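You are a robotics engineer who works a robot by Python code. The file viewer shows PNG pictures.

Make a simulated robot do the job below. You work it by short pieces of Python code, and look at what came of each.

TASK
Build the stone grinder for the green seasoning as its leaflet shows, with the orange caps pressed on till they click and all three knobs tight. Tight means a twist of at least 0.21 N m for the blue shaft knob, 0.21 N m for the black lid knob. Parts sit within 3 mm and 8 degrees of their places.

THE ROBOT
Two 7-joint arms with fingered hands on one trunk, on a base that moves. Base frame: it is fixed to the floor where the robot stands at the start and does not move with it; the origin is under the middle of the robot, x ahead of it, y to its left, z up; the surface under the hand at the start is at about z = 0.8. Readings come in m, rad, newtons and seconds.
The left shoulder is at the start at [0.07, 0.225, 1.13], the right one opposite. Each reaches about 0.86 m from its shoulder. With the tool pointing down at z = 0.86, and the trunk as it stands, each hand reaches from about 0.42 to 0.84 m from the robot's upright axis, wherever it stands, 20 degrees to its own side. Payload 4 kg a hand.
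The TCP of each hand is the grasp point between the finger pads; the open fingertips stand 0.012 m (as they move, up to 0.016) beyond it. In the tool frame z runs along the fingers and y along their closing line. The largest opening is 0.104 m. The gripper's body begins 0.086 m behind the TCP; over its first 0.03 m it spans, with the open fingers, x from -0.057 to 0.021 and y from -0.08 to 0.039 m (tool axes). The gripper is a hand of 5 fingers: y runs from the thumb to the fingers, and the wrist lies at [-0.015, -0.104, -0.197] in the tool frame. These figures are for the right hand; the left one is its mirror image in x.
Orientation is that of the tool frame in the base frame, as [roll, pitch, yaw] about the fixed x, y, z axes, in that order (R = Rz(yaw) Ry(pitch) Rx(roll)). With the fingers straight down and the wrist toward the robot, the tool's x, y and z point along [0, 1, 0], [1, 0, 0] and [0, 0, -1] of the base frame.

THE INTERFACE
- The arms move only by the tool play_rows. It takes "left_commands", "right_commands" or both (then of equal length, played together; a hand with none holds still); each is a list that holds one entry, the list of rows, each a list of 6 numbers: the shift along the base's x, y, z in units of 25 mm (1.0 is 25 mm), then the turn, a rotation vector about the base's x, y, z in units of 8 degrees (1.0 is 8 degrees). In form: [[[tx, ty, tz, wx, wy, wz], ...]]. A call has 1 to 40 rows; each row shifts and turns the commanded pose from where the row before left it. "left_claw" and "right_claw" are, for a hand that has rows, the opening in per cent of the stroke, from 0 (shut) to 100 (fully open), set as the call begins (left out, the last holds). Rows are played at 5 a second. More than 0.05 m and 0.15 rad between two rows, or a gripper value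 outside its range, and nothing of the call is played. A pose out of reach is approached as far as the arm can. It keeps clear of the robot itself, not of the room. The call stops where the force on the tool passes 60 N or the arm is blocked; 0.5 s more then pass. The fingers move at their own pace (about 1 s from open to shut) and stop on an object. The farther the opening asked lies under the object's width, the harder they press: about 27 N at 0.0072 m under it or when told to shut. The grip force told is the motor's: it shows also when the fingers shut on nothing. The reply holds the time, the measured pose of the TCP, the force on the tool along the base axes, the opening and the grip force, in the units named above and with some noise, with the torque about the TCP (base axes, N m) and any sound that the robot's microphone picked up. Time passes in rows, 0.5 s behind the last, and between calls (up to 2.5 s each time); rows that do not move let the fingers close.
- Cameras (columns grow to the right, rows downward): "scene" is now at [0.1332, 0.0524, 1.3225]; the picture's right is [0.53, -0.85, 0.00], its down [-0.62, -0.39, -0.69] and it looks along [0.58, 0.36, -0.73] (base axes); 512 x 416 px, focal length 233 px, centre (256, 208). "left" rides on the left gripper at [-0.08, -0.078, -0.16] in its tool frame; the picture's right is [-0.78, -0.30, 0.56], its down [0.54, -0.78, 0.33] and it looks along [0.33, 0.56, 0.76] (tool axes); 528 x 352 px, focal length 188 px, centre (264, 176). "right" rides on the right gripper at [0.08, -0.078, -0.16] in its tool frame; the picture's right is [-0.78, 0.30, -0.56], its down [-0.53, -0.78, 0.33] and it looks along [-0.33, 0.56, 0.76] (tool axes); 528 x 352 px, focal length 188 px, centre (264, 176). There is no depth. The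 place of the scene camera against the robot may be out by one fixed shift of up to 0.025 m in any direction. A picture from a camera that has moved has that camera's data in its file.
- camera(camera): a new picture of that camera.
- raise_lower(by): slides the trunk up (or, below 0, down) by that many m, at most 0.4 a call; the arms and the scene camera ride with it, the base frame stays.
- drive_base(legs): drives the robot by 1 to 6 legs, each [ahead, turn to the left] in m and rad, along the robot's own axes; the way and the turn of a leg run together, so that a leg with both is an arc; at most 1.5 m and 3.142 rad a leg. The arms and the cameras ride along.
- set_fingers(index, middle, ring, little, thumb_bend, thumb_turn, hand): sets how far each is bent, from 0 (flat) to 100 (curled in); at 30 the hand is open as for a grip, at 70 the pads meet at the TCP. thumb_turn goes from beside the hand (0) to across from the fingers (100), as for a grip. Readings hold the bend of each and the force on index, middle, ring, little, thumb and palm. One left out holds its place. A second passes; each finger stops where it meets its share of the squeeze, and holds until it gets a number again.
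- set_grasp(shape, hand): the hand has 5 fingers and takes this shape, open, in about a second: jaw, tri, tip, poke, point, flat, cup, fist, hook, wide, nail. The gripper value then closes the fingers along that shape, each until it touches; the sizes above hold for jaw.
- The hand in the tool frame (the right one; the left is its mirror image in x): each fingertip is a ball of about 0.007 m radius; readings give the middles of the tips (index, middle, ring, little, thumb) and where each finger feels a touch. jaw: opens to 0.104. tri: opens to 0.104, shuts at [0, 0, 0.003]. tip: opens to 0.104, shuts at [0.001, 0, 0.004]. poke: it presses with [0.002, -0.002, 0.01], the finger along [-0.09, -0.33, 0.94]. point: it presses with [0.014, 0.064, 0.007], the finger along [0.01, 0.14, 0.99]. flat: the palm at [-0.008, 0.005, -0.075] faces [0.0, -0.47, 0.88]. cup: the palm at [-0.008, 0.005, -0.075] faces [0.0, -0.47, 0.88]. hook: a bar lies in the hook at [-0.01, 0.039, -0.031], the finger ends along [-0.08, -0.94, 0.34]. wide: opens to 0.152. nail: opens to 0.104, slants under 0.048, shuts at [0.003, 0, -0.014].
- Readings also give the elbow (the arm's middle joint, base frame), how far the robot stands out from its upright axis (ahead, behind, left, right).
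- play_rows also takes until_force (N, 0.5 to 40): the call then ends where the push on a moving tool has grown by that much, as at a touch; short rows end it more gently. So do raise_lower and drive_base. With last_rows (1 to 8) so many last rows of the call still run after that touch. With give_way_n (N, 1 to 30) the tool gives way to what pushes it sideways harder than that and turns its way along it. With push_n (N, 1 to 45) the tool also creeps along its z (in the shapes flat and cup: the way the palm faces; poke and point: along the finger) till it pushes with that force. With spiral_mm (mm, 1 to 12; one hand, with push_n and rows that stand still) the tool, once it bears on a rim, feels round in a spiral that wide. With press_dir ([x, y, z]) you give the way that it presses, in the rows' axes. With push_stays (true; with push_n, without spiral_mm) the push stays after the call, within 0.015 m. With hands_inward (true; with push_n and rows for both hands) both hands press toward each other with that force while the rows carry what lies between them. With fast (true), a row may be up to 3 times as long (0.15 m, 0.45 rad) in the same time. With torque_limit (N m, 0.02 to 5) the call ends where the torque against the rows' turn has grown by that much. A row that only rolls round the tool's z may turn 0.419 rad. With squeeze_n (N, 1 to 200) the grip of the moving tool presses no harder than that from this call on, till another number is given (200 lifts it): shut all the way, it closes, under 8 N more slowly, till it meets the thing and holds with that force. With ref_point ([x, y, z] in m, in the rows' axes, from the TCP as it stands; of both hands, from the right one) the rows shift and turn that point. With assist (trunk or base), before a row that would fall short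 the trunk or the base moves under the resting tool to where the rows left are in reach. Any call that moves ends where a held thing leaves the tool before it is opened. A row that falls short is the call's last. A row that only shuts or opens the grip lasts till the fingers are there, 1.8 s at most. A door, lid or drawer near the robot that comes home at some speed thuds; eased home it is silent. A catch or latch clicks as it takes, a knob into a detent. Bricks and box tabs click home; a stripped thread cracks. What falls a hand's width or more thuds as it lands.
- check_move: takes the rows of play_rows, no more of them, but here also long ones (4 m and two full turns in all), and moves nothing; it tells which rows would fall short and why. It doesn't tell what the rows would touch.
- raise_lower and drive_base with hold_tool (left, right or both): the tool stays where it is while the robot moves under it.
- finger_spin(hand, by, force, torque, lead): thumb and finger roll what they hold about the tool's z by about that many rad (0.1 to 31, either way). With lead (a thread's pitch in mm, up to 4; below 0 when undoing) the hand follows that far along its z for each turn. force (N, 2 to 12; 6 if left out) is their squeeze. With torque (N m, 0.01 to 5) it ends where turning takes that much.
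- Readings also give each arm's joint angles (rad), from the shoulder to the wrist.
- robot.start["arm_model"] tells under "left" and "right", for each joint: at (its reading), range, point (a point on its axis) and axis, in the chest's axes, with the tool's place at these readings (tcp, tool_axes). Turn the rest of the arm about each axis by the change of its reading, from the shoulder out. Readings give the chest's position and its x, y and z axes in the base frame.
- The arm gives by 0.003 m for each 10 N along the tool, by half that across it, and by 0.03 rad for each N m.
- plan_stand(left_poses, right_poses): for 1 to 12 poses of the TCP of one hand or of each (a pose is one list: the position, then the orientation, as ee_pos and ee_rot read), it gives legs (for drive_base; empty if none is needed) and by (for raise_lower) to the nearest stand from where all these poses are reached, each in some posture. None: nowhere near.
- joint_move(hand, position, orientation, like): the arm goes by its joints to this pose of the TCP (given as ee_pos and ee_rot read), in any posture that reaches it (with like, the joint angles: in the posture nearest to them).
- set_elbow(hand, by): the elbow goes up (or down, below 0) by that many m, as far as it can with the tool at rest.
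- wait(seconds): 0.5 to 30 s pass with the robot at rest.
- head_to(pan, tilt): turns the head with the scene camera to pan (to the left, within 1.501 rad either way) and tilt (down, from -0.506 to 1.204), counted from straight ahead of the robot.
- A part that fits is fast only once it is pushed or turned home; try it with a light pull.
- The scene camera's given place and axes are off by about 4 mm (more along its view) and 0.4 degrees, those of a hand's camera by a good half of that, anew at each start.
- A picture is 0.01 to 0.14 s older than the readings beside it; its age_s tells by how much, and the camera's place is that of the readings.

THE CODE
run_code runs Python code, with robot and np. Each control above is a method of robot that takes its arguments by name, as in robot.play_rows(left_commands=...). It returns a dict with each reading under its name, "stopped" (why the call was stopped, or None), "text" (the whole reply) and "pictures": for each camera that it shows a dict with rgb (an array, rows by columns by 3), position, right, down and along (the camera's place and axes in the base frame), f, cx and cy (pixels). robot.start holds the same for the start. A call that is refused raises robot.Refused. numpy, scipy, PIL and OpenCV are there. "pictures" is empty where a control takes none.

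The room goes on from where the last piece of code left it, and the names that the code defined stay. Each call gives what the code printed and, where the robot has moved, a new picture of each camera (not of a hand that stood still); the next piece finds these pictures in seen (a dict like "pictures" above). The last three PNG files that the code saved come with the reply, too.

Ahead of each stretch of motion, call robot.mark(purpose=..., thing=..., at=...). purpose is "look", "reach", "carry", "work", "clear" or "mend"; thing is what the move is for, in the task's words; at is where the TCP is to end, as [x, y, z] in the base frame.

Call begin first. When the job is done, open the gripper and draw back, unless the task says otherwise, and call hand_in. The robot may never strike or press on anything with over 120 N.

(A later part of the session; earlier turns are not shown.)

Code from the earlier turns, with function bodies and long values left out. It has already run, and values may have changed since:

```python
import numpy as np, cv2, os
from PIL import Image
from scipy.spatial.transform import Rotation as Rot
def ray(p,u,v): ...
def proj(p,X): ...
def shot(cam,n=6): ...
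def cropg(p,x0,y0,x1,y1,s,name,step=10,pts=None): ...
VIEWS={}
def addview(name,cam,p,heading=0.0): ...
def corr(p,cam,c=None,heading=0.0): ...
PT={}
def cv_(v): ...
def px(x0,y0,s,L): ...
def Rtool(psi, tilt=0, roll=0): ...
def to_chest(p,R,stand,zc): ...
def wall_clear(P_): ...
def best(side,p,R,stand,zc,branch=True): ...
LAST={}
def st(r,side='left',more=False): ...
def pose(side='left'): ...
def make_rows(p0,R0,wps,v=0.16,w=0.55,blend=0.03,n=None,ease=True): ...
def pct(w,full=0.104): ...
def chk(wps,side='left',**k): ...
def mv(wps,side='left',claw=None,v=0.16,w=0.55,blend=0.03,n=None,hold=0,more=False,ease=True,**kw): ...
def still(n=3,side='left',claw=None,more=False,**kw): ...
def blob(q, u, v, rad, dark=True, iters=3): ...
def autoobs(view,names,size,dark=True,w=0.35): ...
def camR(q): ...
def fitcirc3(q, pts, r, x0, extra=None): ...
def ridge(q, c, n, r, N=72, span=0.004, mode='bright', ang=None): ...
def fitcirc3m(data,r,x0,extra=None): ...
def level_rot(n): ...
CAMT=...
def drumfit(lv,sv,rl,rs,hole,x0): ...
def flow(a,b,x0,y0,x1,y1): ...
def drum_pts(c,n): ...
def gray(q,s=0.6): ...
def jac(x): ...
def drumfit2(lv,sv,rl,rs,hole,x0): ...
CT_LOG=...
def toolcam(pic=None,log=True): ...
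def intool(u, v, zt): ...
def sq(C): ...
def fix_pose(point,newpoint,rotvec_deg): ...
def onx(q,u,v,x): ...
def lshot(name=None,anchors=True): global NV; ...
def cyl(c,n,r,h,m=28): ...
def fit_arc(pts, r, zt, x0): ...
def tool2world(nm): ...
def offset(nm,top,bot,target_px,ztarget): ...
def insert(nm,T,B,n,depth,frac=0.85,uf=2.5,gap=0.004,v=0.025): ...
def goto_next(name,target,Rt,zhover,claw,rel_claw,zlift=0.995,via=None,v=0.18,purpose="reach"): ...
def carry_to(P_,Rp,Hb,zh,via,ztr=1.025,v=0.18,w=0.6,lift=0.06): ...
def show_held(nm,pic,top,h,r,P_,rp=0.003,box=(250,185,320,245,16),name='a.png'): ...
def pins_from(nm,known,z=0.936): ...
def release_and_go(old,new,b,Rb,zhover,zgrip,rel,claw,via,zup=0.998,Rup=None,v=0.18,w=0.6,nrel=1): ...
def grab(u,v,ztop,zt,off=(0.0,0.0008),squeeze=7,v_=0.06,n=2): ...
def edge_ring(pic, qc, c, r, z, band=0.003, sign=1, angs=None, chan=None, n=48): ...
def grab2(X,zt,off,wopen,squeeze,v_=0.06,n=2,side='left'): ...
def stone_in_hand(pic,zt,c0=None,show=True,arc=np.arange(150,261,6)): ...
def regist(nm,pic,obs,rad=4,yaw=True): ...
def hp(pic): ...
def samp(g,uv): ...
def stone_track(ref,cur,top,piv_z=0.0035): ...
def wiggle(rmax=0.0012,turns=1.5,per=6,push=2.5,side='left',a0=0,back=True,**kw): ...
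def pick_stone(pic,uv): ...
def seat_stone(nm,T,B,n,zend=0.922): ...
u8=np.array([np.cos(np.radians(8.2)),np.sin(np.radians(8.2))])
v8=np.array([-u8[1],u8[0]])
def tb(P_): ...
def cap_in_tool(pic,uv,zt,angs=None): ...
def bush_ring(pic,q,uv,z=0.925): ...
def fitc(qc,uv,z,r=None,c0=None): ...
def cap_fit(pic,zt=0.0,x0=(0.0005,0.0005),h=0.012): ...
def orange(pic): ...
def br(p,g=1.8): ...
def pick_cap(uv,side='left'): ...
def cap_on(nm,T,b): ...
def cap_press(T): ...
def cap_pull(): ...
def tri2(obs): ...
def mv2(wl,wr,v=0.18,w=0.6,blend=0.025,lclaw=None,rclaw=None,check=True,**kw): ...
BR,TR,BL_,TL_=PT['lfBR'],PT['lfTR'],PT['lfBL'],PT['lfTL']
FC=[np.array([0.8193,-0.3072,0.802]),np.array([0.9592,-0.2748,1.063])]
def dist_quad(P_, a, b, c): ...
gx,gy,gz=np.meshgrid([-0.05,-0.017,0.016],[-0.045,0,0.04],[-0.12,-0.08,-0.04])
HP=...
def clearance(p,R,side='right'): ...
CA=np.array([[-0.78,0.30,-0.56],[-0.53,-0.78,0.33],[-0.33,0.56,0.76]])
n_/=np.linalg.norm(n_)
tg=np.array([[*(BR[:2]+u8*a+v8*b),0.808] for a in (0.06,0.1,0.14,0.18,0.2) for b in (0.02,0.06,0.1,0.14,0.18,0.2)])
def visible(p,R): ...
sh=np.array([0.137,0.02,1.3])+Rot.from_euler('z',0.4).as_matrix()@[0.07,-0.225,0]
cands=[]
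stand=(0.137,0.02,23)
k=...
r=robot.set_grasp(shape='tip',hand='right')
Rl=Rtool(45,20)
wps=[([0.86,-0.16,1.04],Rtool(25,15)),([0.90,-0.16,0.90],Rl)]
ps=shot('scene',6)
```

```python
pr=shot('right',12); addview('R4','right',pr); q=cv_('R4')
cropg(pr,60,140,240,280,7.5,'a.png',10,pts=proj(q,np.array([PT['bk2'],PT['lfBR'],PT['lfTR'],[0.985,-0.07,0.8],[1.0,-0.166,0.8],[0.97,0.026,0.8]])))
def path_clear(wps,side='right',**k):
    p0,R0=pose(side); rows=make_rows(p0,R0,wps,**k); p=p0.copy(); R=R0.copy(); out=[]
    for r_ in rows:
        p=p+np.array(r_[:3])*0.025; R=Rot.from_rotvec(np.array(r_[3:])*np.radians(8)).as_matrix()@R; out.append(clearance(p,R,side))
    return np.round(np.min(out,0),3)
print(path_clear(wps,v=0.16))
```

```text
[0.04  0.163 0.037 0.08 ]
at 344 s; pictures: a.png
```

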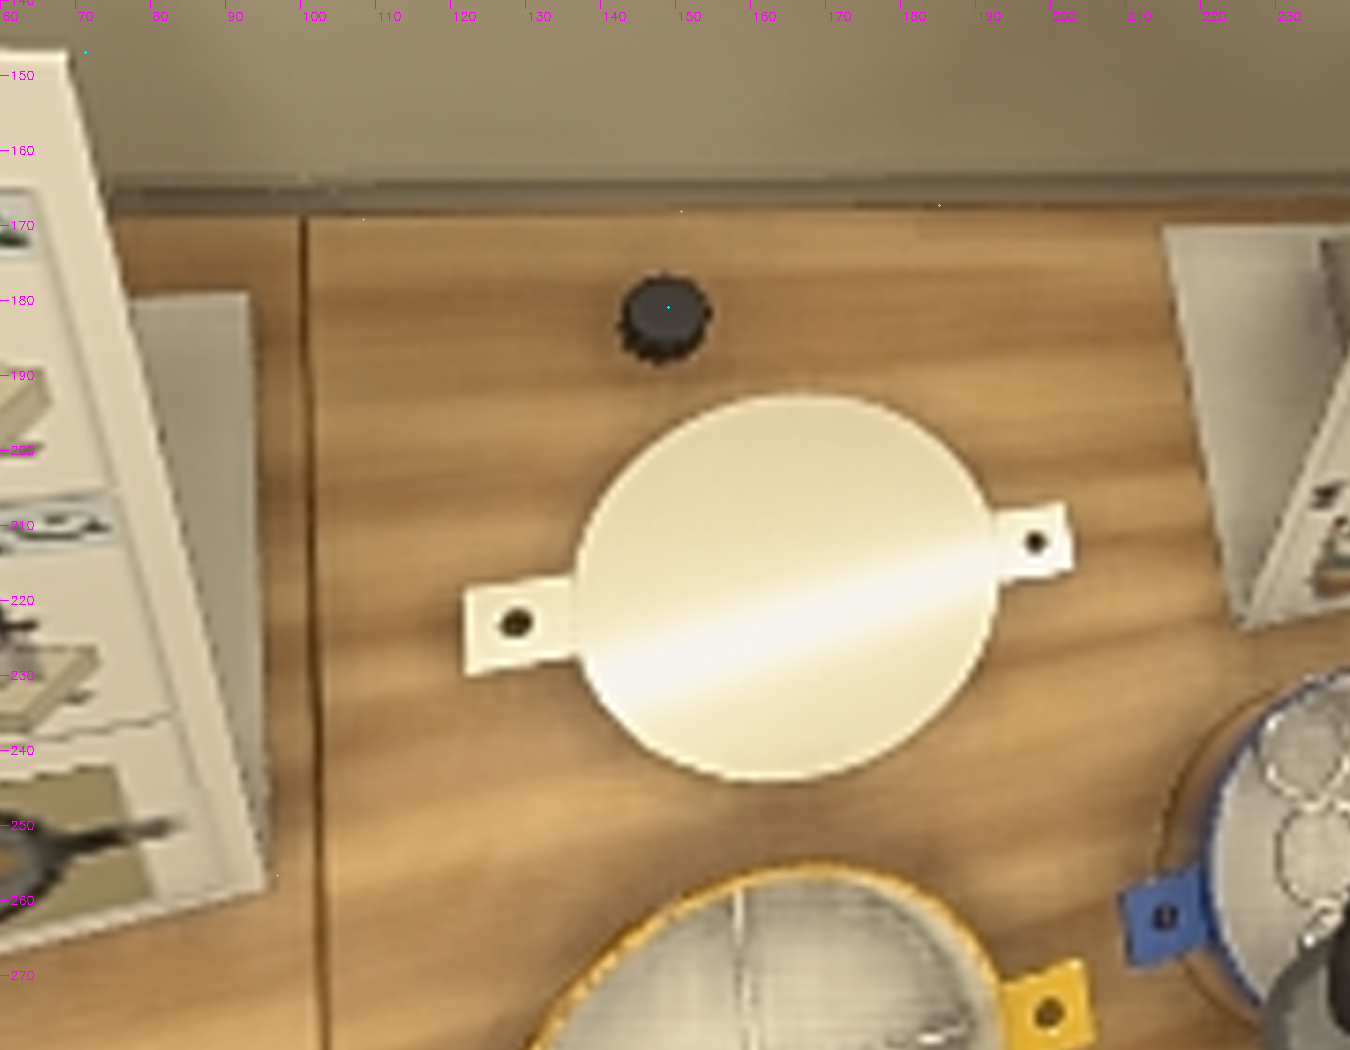

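```python
r=mv(wps,side='right',v=0.16,claw=pct(0.036),more=True)
pr=shot('right',12); addview('R5','right',pr); cropg(pr,0,0,528,352,2.7,'a.png',50)
```

```text
t 348.2 stop None pos [0.8991, -0.1594, 0.9019] rot [2.789, -0.003, 2.355] F [-0.3, 0.9, -0.8] T [-0.01, 0.03, -0.01] w 0.0323 gf 0.0 ff [0.0, 0.0, 0.0, 0.0, 0.0, 0.0]
    right joints allow a turn about the tool's z of : [0.349, -0.698]
   q [1.471, 0.941, -2.48, 1.016, -2.175, -0.494, -2.286] elbow [0.577, -0.3195, 1.2741] chest [0.1368, 0.0202, 1.3067] 
   bend [56.0, 93.0, 95.0, 96.0, 57.0, 100.0] tips [[-0.0002, 0.0252, 0.0044], [-0.0086, -0.0035, -0.047], [-0.0251, -0.0068, -0.0548], [-0.0362, -0.0074, -0.0624], [-0.0002, -0.0258, 0.0035]]
   err mm [-0.9  0.6  1.9] deg [ 0.26 -0.02 -0.07]
at 348 s; pictures: scene, right, a.png
```

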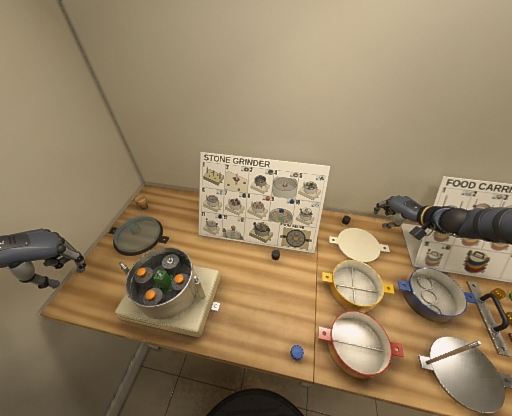

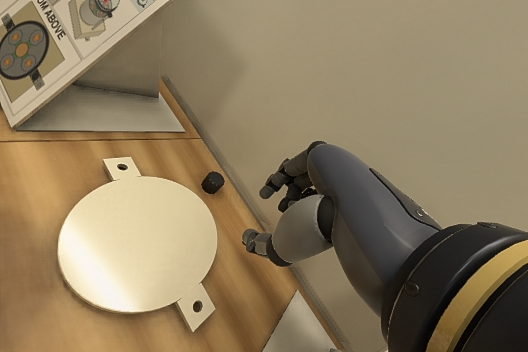

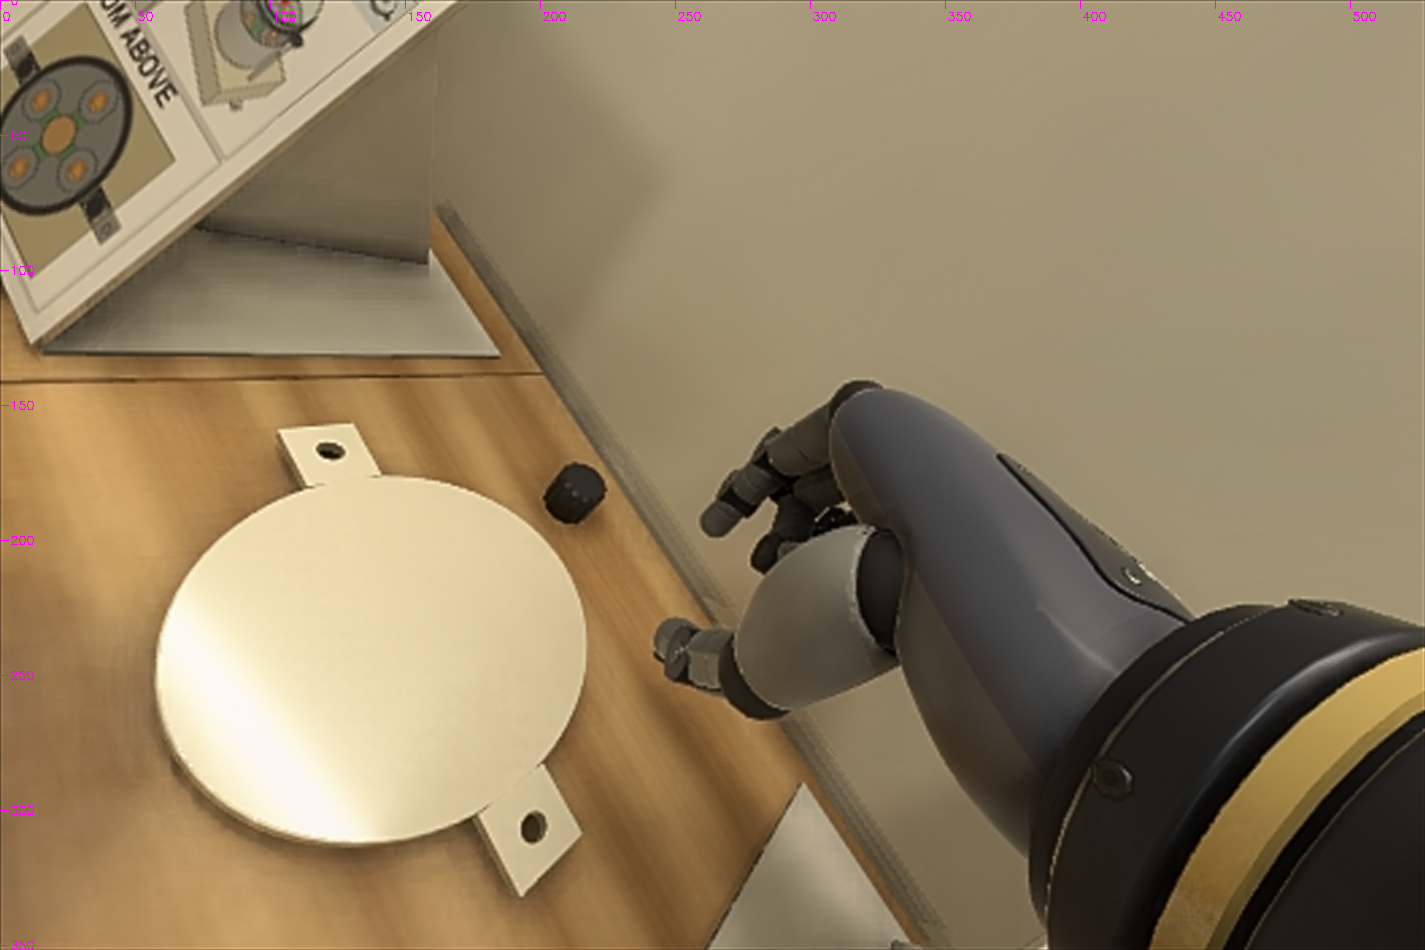

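```python
ps=shot('scene',24)
def sat(p,k=2.0,g=1.3):
    a=p['rgb'].astype(float); m=a.mean(2,keepdims=True); e=dict(p); e['rgb']=np.clip((m+(a-m)*k)*g,0,255).astype(np.uint8); return e
a=cropg(br(ps,1.5),100,185,180,265,9,None,10); b=cropg(br(VIEWS['Lq']['p'],1.3),160,272,280,352,9,None,10)[:, :720]
c=cropg(br(VIEWS['l31']['p'],1.4),200,240,290,330,8,None,10); d=cropg(br(VIEWS['s0']['p'],1.5),150,125,220,195,720/70,None,10)[:720,:720]
Image.fromarray(np.vstack([np.hstack([a,b]),np.hstack([c,d])])).save('a.png')
cropg(br(pr,1.5),130,50,220,150,12,'b.png',10)
```

```text
at 348 s; pictures: a.png, b.png
```

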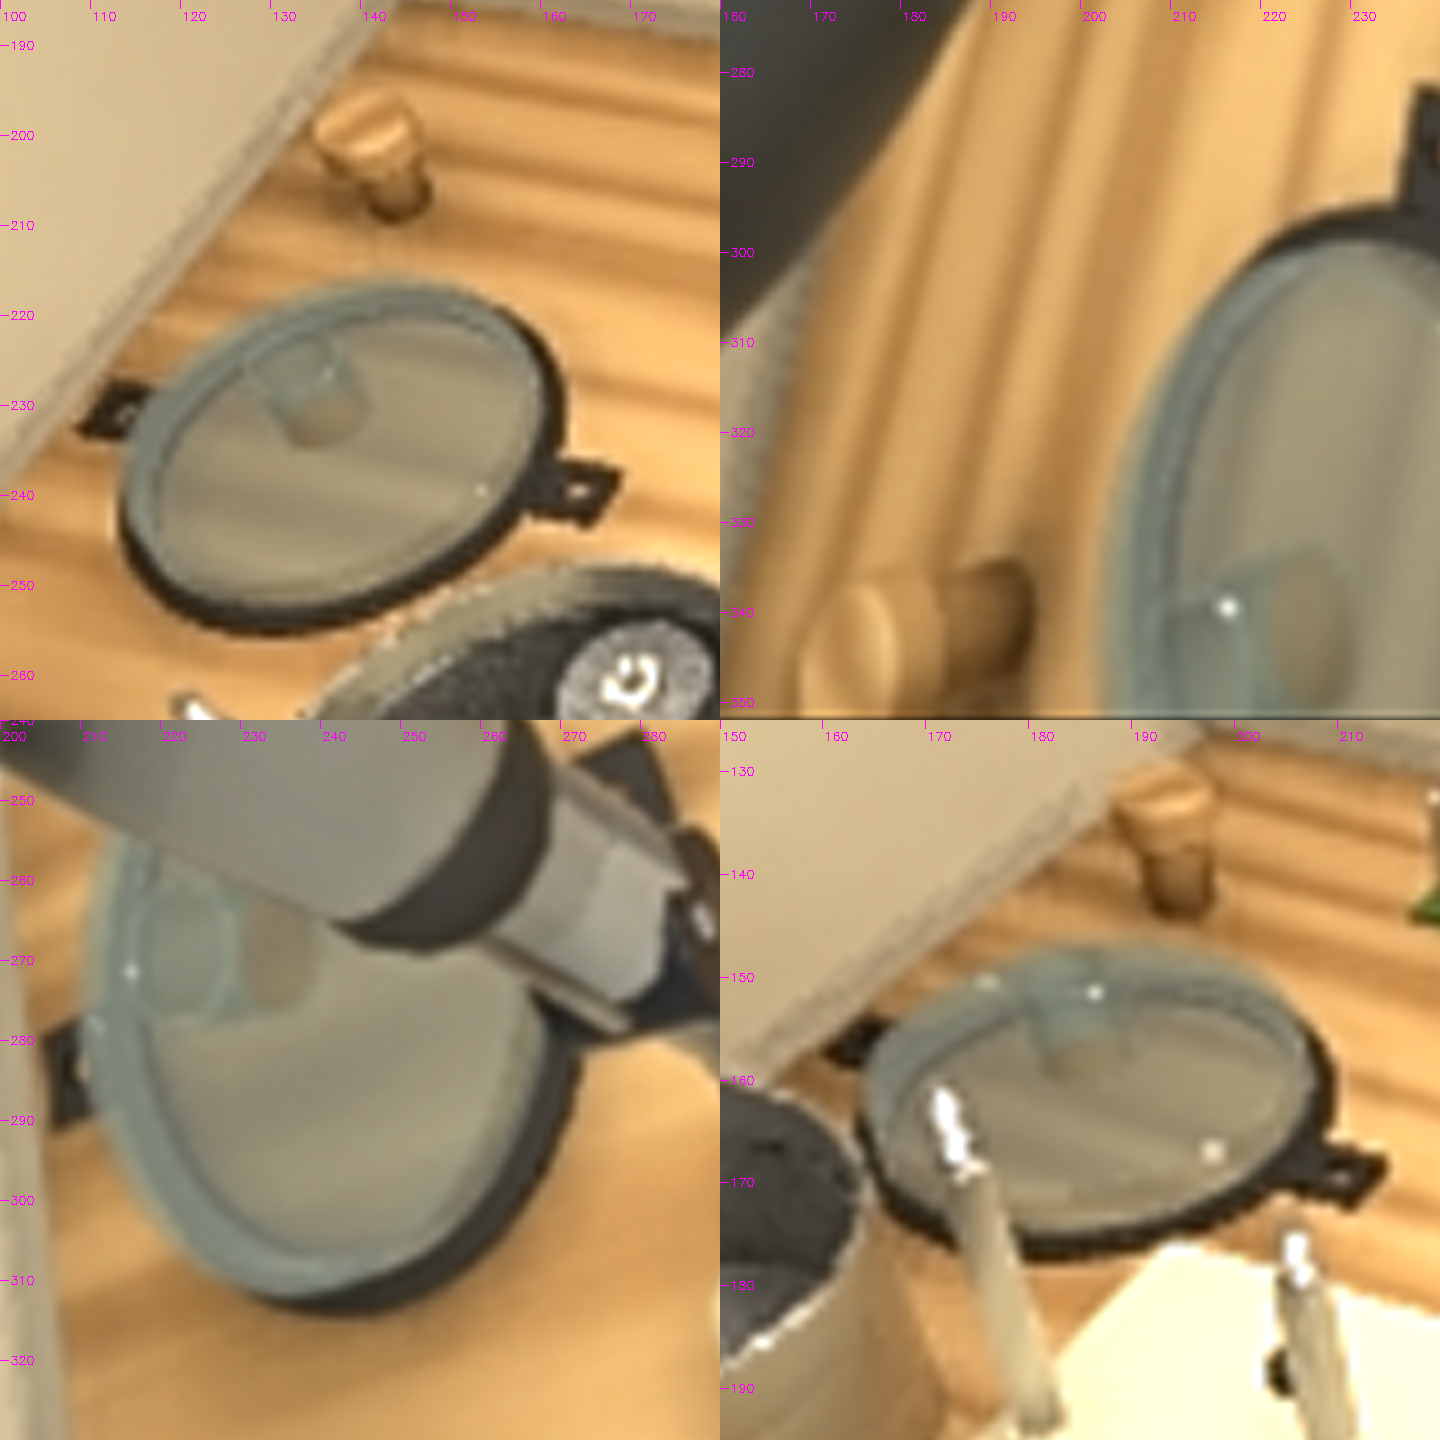

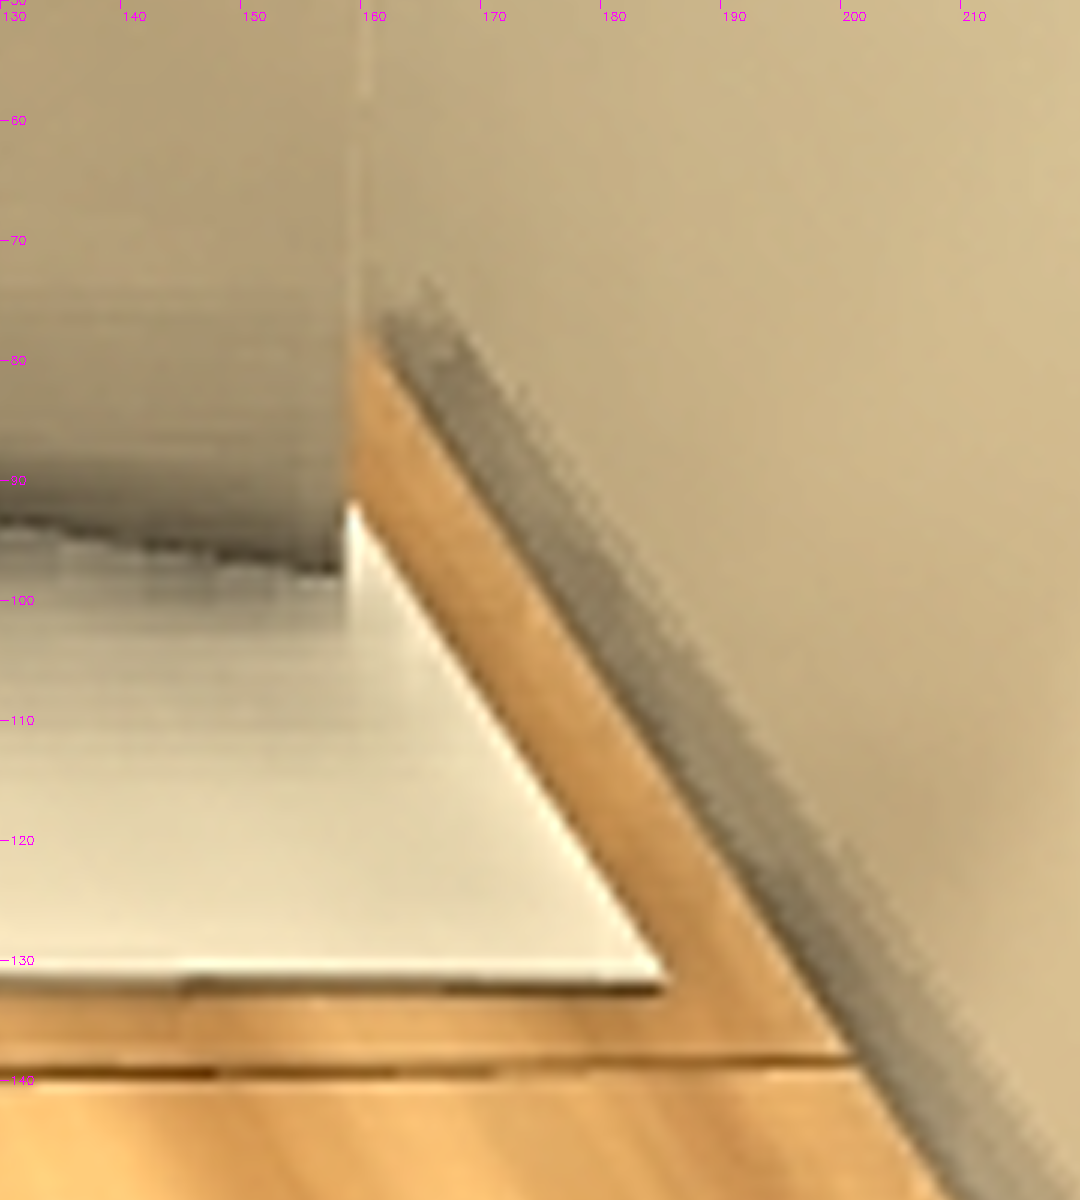

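```python
print(CAMT.keys(), CAMT.get('position'))
def cam_in_tool(pic,side):
    p,R=pose(side); c={k:pic[k] for k in ('f','cx','cy')}
    c['position']=R.T@(pic['position']-p)
    for k in ('right','down','along'): c[k]=R.T@np.array(pic[k])
    return c
rr=robot.camera(camera='right')
cR=cam_in_tool(pr,'right'); print(cR)
print({k:v for k,v in CAMT.items() if k!='rgb'}, np.mean(CT_LOG,0))
tips=np.array(LAST['right_fingertips'])
qr=corr(dict(cR),'right')
pr16=shot('right',16)
def ball(qc,c,r=0.007):
    d=c-qc['position']; d/=np.linalg.norm(d); a=np.cross(d,[0,0,1]); a/=np.linalg.norm(a); b=np.cross(d,a); t=np.linspace(0,2*np.pi,24,endpoint=False)
    return proj(qc,c+r*(np.outer(np.cos(t),a)+np.outer(np.sin(t),b)))
cropg(br(pr16,1.5),195,160,295,260,12,'a.png',10,pts=np.vstack([ball(qr,tips[0]),ball(qr,tips[4]),proj(cv_('R5'),cyl(np.array([0.9385,-0.0671,0.8]),[0,0,1],0.012,0.021))]))
pl16=shot('left',12); tl=np.array(LAST['left_fingertips'])
cropg(br(pl16,1.5),233,160,333,260,12,'b.png',10,pts=np.vstack([ball(toolcam(),tl[0]),ball(toolcam(),tl[4])]))
```

```text
dict_keys(['position', 'right', 'down', 'along', 'f', 'cx', 'cy', 'rgb']) [-0.0822 -0.0782 -0.1592]
{'f': 187.6, 'cx': 264.0, 'cy': 176.0, 'position': array([ 0.0804, -0.0766, -0.1575]), 'right': array([-0.7751,  0.297 , -0.5576]), 'down': array([-0.5359, -0.7764,  0.3316]), 'along': array([-0.3344,  0.5558,  0.7611])}
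{'position': array([-0.0822, -0.0782, -0.1592]), 'right': array([-0.7761, -0.2955,  0.5572]), 'down': array([ 0.5347, -0.7765,  0.3332]), 'along': array([0.3345, 0.5566, 0.7604]), 'f': 187.6, 'cx': 264, 'cy': 176} [-0.0819 -0.0781 -0.1591]
at 348 s; pictures: a.png, b.png
```

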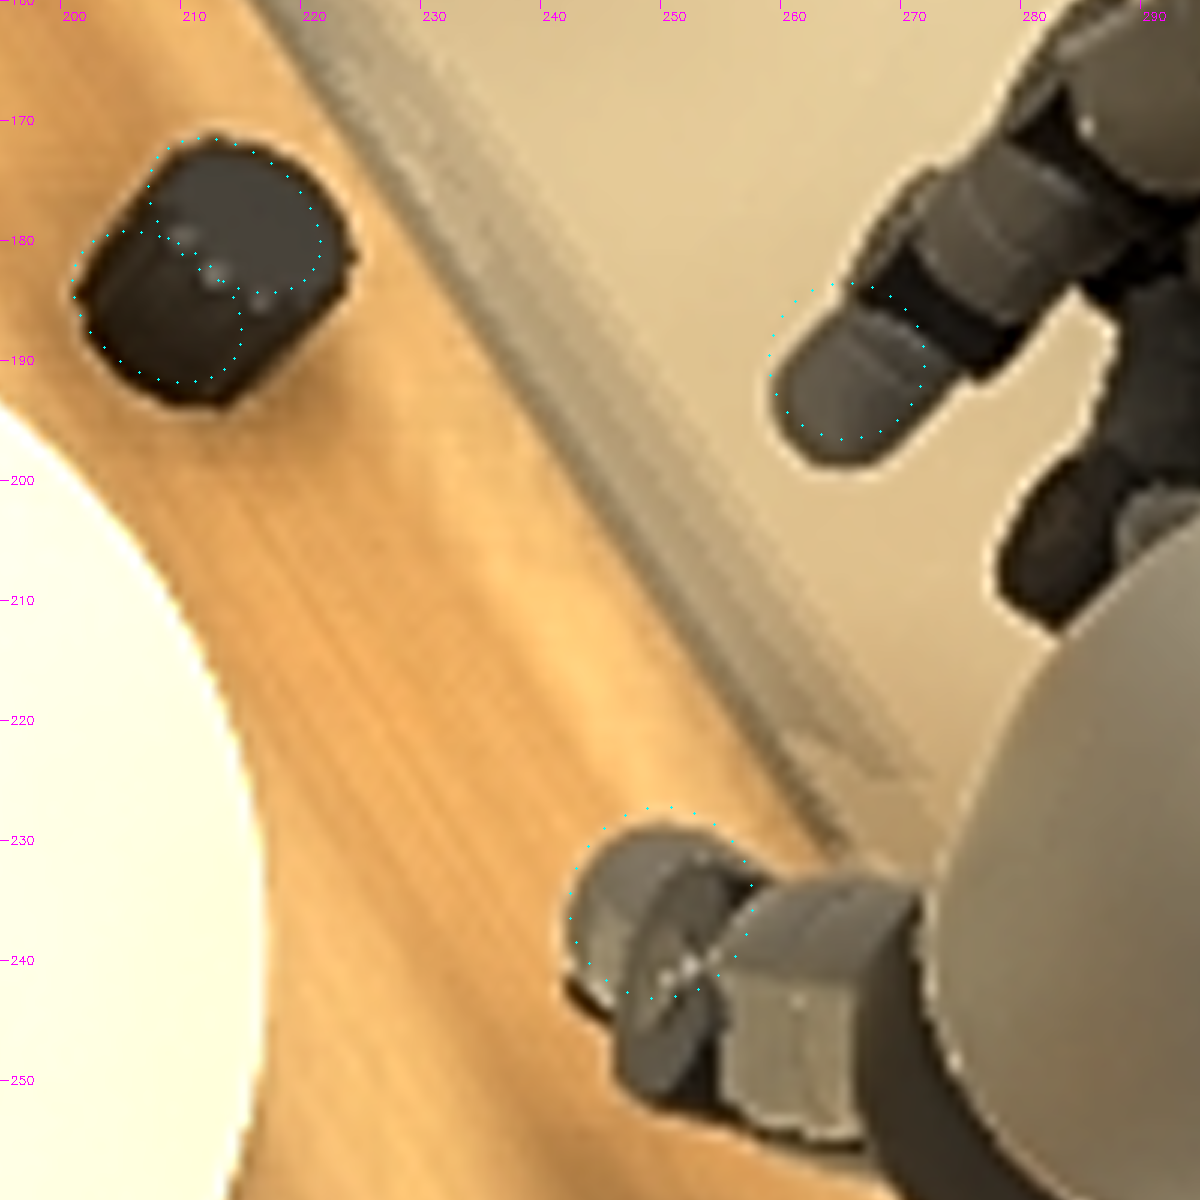

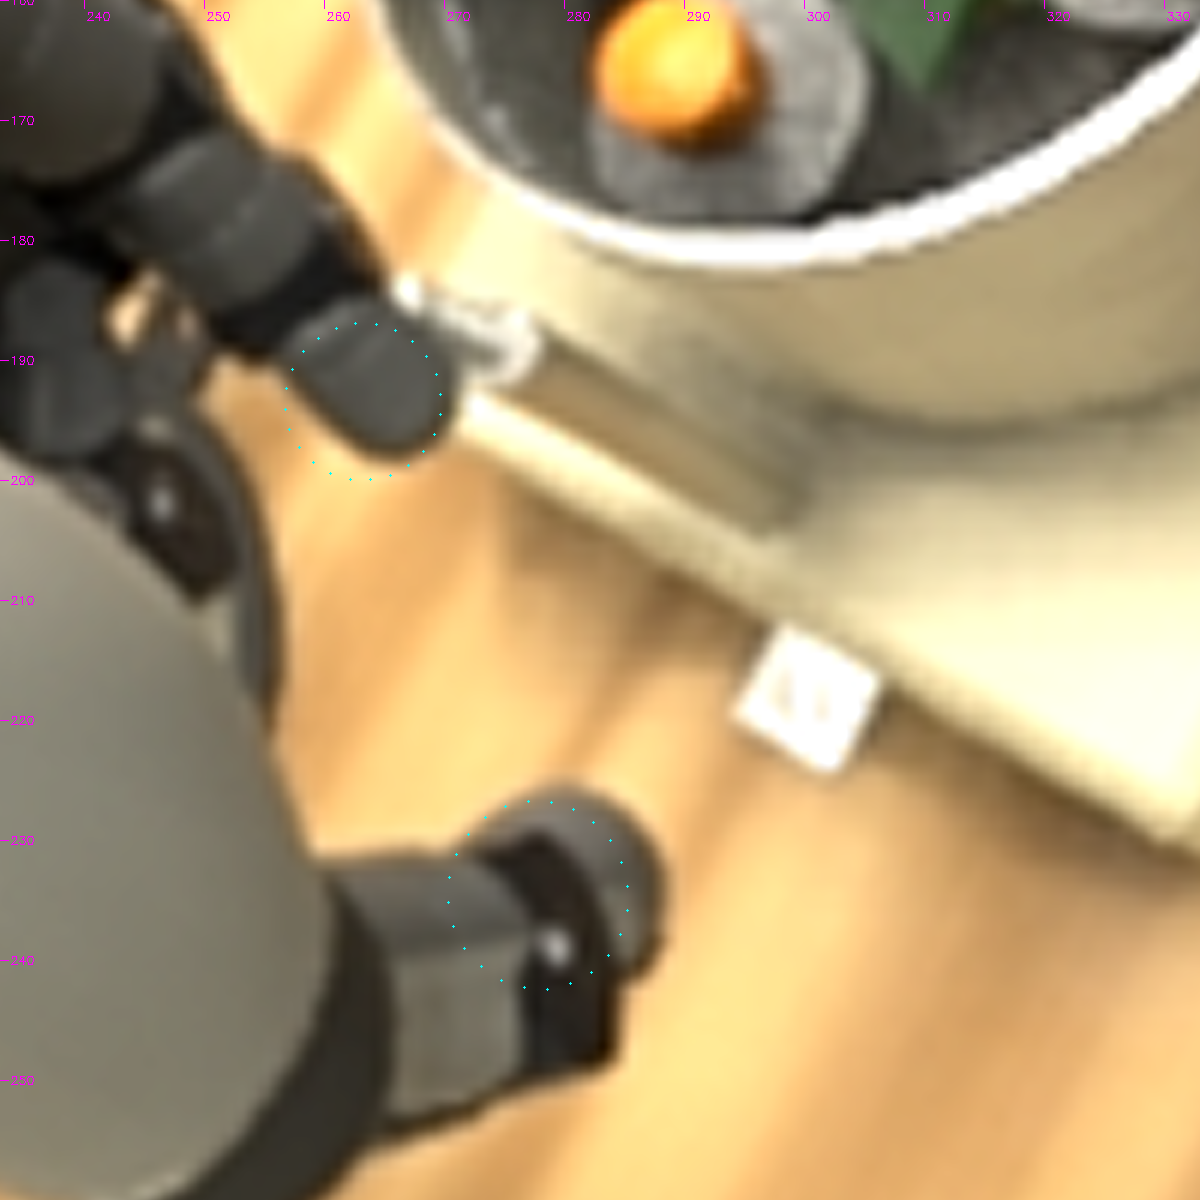

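```python
QR=corr(dict(cR),'right'); QR['cx']=264+1.8; QR['cy']=176+3.2
def rworld(u,v,z):
    p,R=pose('right'); o,d=ray(QR,u,v); o=p+R@o; d=R@d; return o+d*(z-o[2])/d[2]
for z in (0.819,0.821,0.823): print(rworld(215.5,178.7,z))
print('bottom',rworld(209.3,186.6,0.80))
print('edge',rworld(217,162,0.8),rworld(263,230,0.8),'wall/skirt',rworld(230,166,0.8))
# knob size from the left camera's near view of the other black knob
q=cv_('L27'); V=VIEWS['L27']['p']; c=PT['bk1']
cropg(br(V,1.6),425,50,495,110,16,'a.png',10,pts=proj(q,cyl(np.array([c[0],c[1],0.8]),[0,0,1],0.013,0.021)))
for psi,tilt in ((25,14),(20,14)):
    Rg=Rtool(psi,tilt); tgt=np.array([0.9385,-0.0675,0.817]); hov=tgt-Rg[:,2]*0.04
    wps=[(hov+[0,0,0.012],Rg),(hov,Rg),(tgt,Rg)]; chk(wps,side='right',v=0.1); print(path_clear(wps,v=0.1))
```

```text
[ 0.9406 -0.0613  0.819 ]
[ 0.9388 -0.0626  0.821 ]
[ 0.937  -0.0639  0.823 ]
bottom [ 0.9389 -0.0631  0.8   ]
edge [ 0.9797 -0.0123  0.8   ] [ 1.0017 -0.1596  0.8   ] wall/skirt [ 1.006  -0.0218  0.8   ]
10 rows; every row is in reach
[-0.005  0.057  0.043 -0.001]
10 rows; every row is in reach
[-0.002  0.045  0.043 -0.001]
at 348 s; pictures: scene, a.png
```

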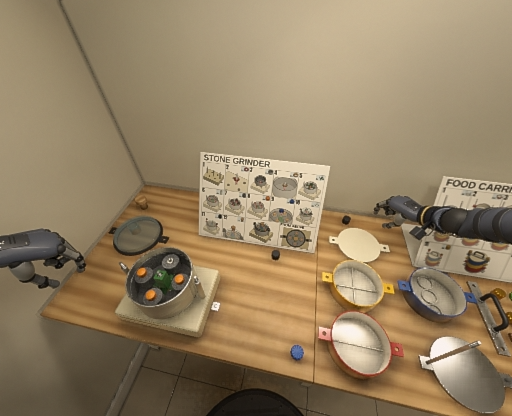

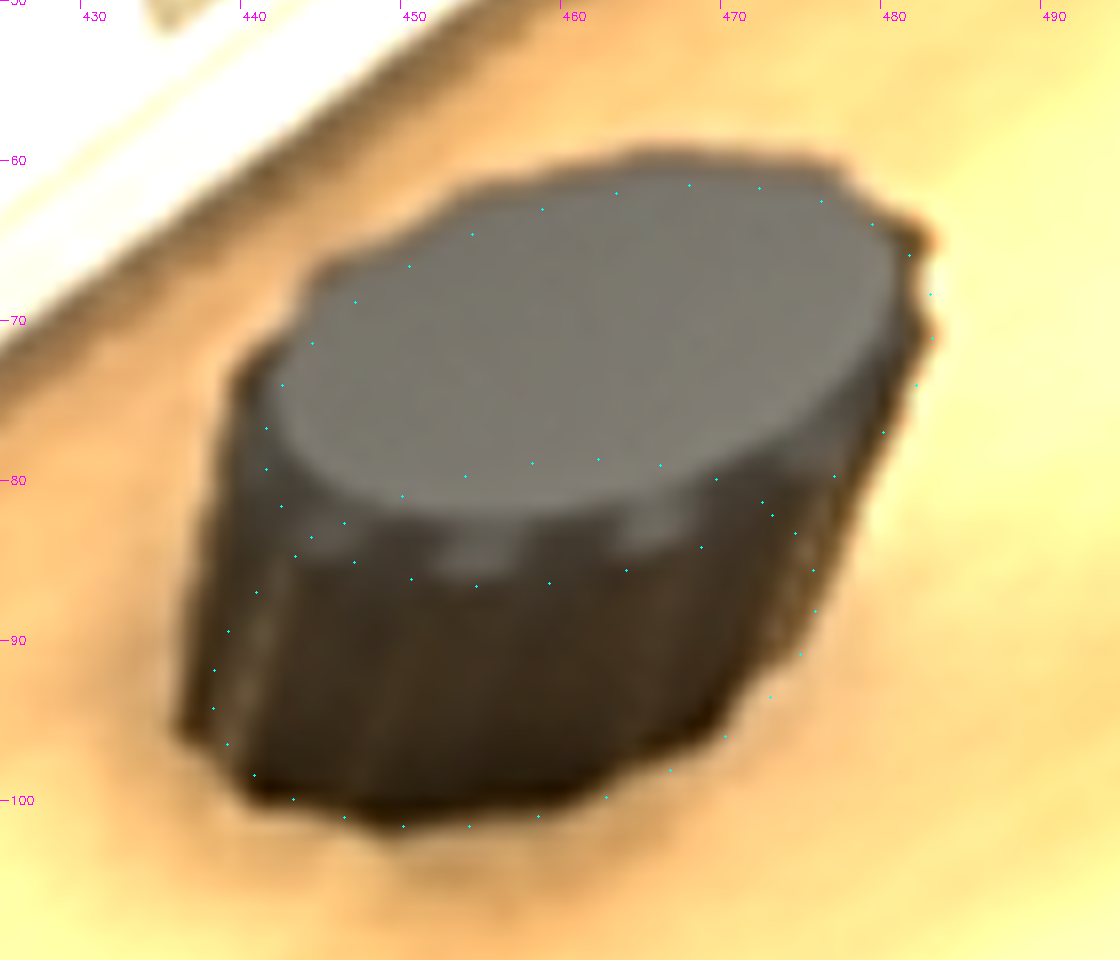

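```python
robot.mark(purpose='reach',thing='black lid knob',at=[0.938,-0.0635,0.817])
Rg=Rtool(20,15); tgt=np.array([0.938,-0.0635,0.8135])-Rg[:,2]*0.0035; hov=tgt-Rg[:,2]*0.036
wps=[(hov+[-0.004,-0.004,0.02],Rg),(hov,Rg)]
chk(wps+[(tgt,Rg)],side='right',v=0.1)
r=mv(wps,side='right',v=0.11,claw=pct(0.042),more=True,blend=0.015)
pr16=shot('right',12); p,R=pose('right')
def rproj(W): p,R=pose('right'); return proj(QR,(np.atleast_2d(W)-p)@R)
cropg(br(pr16,1.5),215,170,295,255,14,'a.png',10,pts=rproj(cyl(np.array([0.938,-0.0635,0.8]),[0,0,1],0.013,0.022)))
```

```text
10 rows; every row is in reach
t 350.3 stop None pos [0.93, -0.0675, 0.8492] rot [2.889, 0.006, 1.924] F [0.6, 0.2, 0.1] T [0.0, 0.01, 0.0] w 0.038 gf 0.0 ff [0.0, 0.1, 0.1, 0.0, 0.0, 0.0]
    right joints allow a turn about the tool's z of : [0.175, 0.0]
   q [0.843, 0.756, -1.204, 0.991, -2.576, 0.346, -2.36] elbow [0.5509, -0.2803, 1.1442] chest [0.1371, 0.0203, 1.3064] 
   bend [53.0, 93.0, 95.0, 96.0, 55.0, 100.0] tips [[-0.0008, 0.0285, 0.0038], [-0.0086, -0.0035, -0.047], [-0.0251, -0.0068, -0.0548], [-0.0362, -0.0074, -0.0624], [0.0003, -0.0288, 0.0036]]
   err mm [ 1.6 -0.5 -2.5] deg [-0.5   0.38  0.24]
at 350 s; pictures: scene, right, a.png
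```

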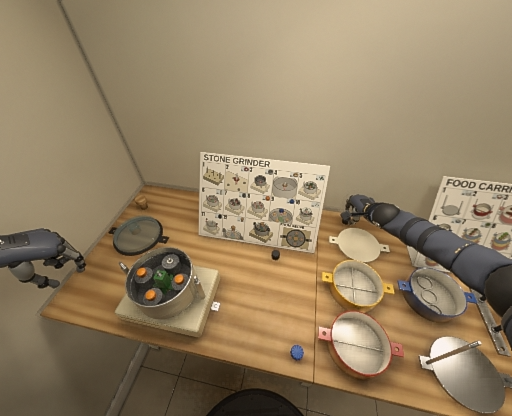

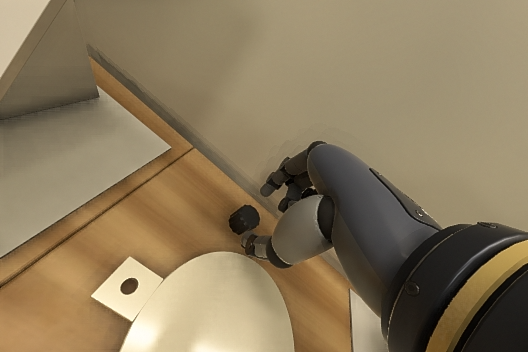

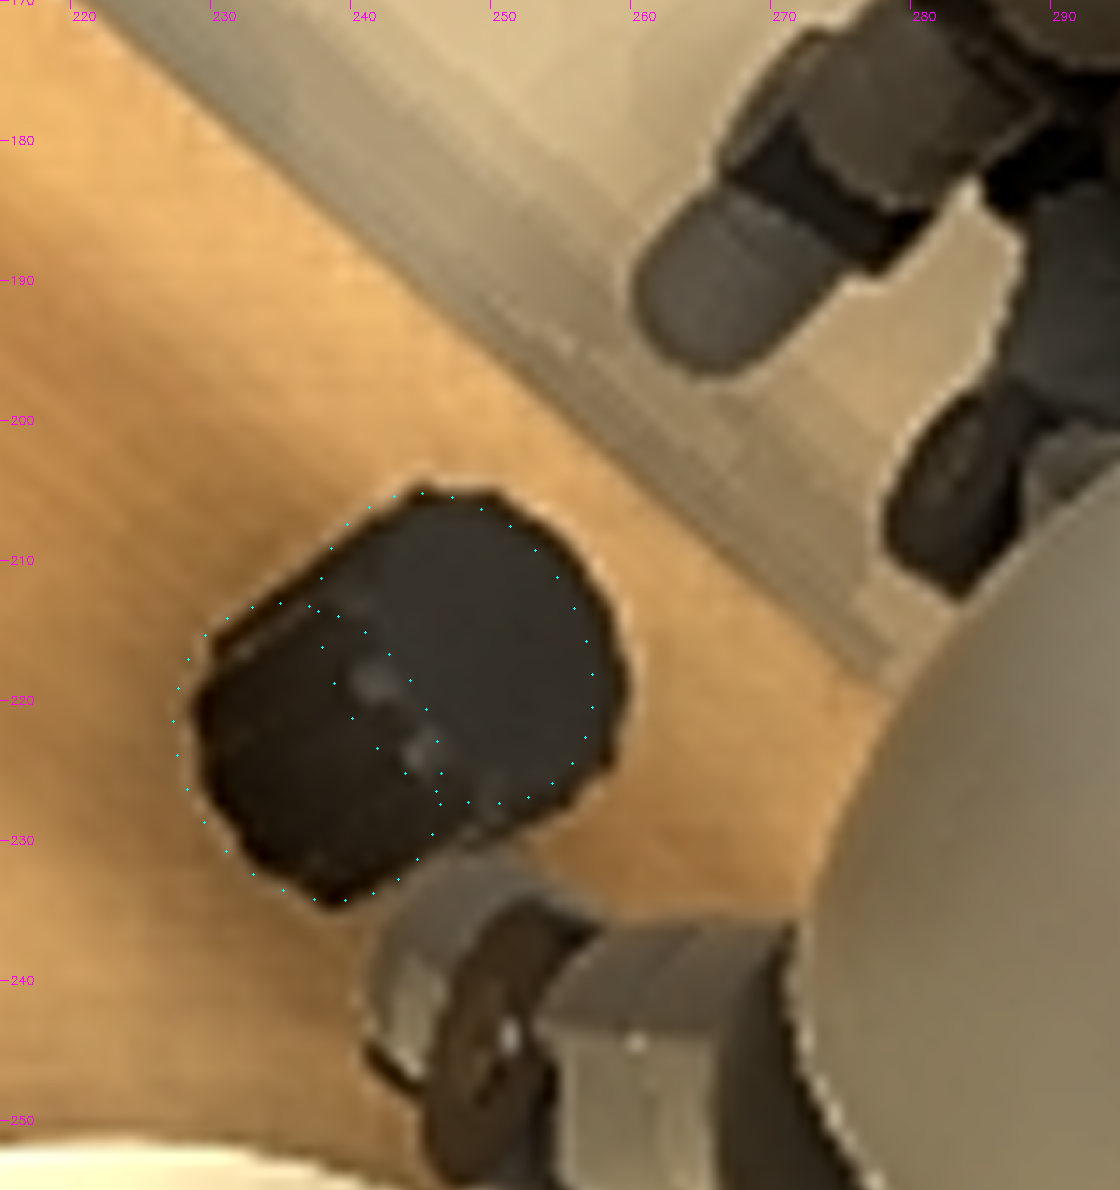

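```python
A=rworld(249.2,216.3,0.823); Bm=rworld(238.3,223.8,0.80); print(A,Bm)
c=(A+Bm)/2; p,R=pose('right'); tgt=np.array([c[0],c[1],0.8145])-R@np.array([-0.0003,0,0.0037]); print(tgt)
r=mv([(tgt-R[:,2]*0.022,None),(tgt,None)],side='right',v=0.03,blend=0.004,ease=False,until_force=3,more=True)
if r['stopped'] is None or np.linalg.norm(pose('right')[0]-tgt)<0.004:
    r=still(3,side='right',claw=0,squeeze_n=8,more=True)
pr16=shot('right',8); cropg(br(pr16,1.5),215,170,295,255,14,'a.png',10)
```

```text
[ 0.9382 -0.0646  0.823 ] [ 0.9387 -0.0647  0.8   ]
[ 0.9375 -0.0647  0.8181]
t 352.1 stop None pos [0.9373, -0.0648, 0.8197] rot [2.889, 0.004, 1.924] F [-0.3, 0.0, 0.7] T [-0.01, 0.01, 0.0] w 0.0385 gf 0.1 ff [0.1, 0.0, 0.1, 0.0, 0.7, 0.0]
    right_touch : [None, None, None, None, [0.0043, -0.0322, 0.0123]]
    right joints allow a turn about the tool's z of : [0.175, 0.0]
   q [0.855, 0.667, -1.255, 0.812, -2.524, 0.243, -2.403] elbow [0.5573, -0.2512, 1.1322] chest [0.1369, 0.0204, 1.3064] 
   bend [53.0, 93.0, 95.0, 96.0, 55.0, 100.0] tips [[-0.0008, 0.0285, 0.0038], [-0.0086, -0.0035, -0.047], [-0.0251, -0.0068, -0.0548], [-0.0362, -0.0074, -0.0624], [0.0003, -0.0288, 0.0036]]
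   err mm [-0.2 -0.1  1.6] deg [0.11 0.04 0.  ]
t 354.0 stop None pos [0.9371, -0.0648, 0.8193] rot [2.889, 0.004, 1.924] F [0.5, -0.9, 0.1] T [0.01, -0.02, 0.0] w 0.0223 gf 8.0 ff [6.8, 0.0, 0.1, 0.0, 7.0, 0.1]
    left_mean force : [0.08, 0.15, 0.03]
    right_mean force : [0.18, 0.08, 0.24]
    right_touch : [[-0.0006, 0.0131, 0.0027], None, None, None, [0.0009, -0.0152, 0.004]]
    right joints allow a turn about the tool's z of : [0.175, 0.0]
   q [0.853, 0.665, -1.253, 0.812, -2.525, 0.243, -2.402] elbow [0.5573, -0.2512, 1.1322] chest [0.137, 0.0203, 1.3064] 
   bend [61.0, 99.0, 100.0, 100.0, 61.0, 100.0] tips [[-0.0003, 0.0163, 0.0042], [-0.0096, -0.0037, -0.0562], [-0.0248, -0.007, -0.0637], [-0.0356, -0.0067, -0.0687], [0.0003, -0.0205, 0.0026]]
at 354 s; pictures: scene, right, a.png
```

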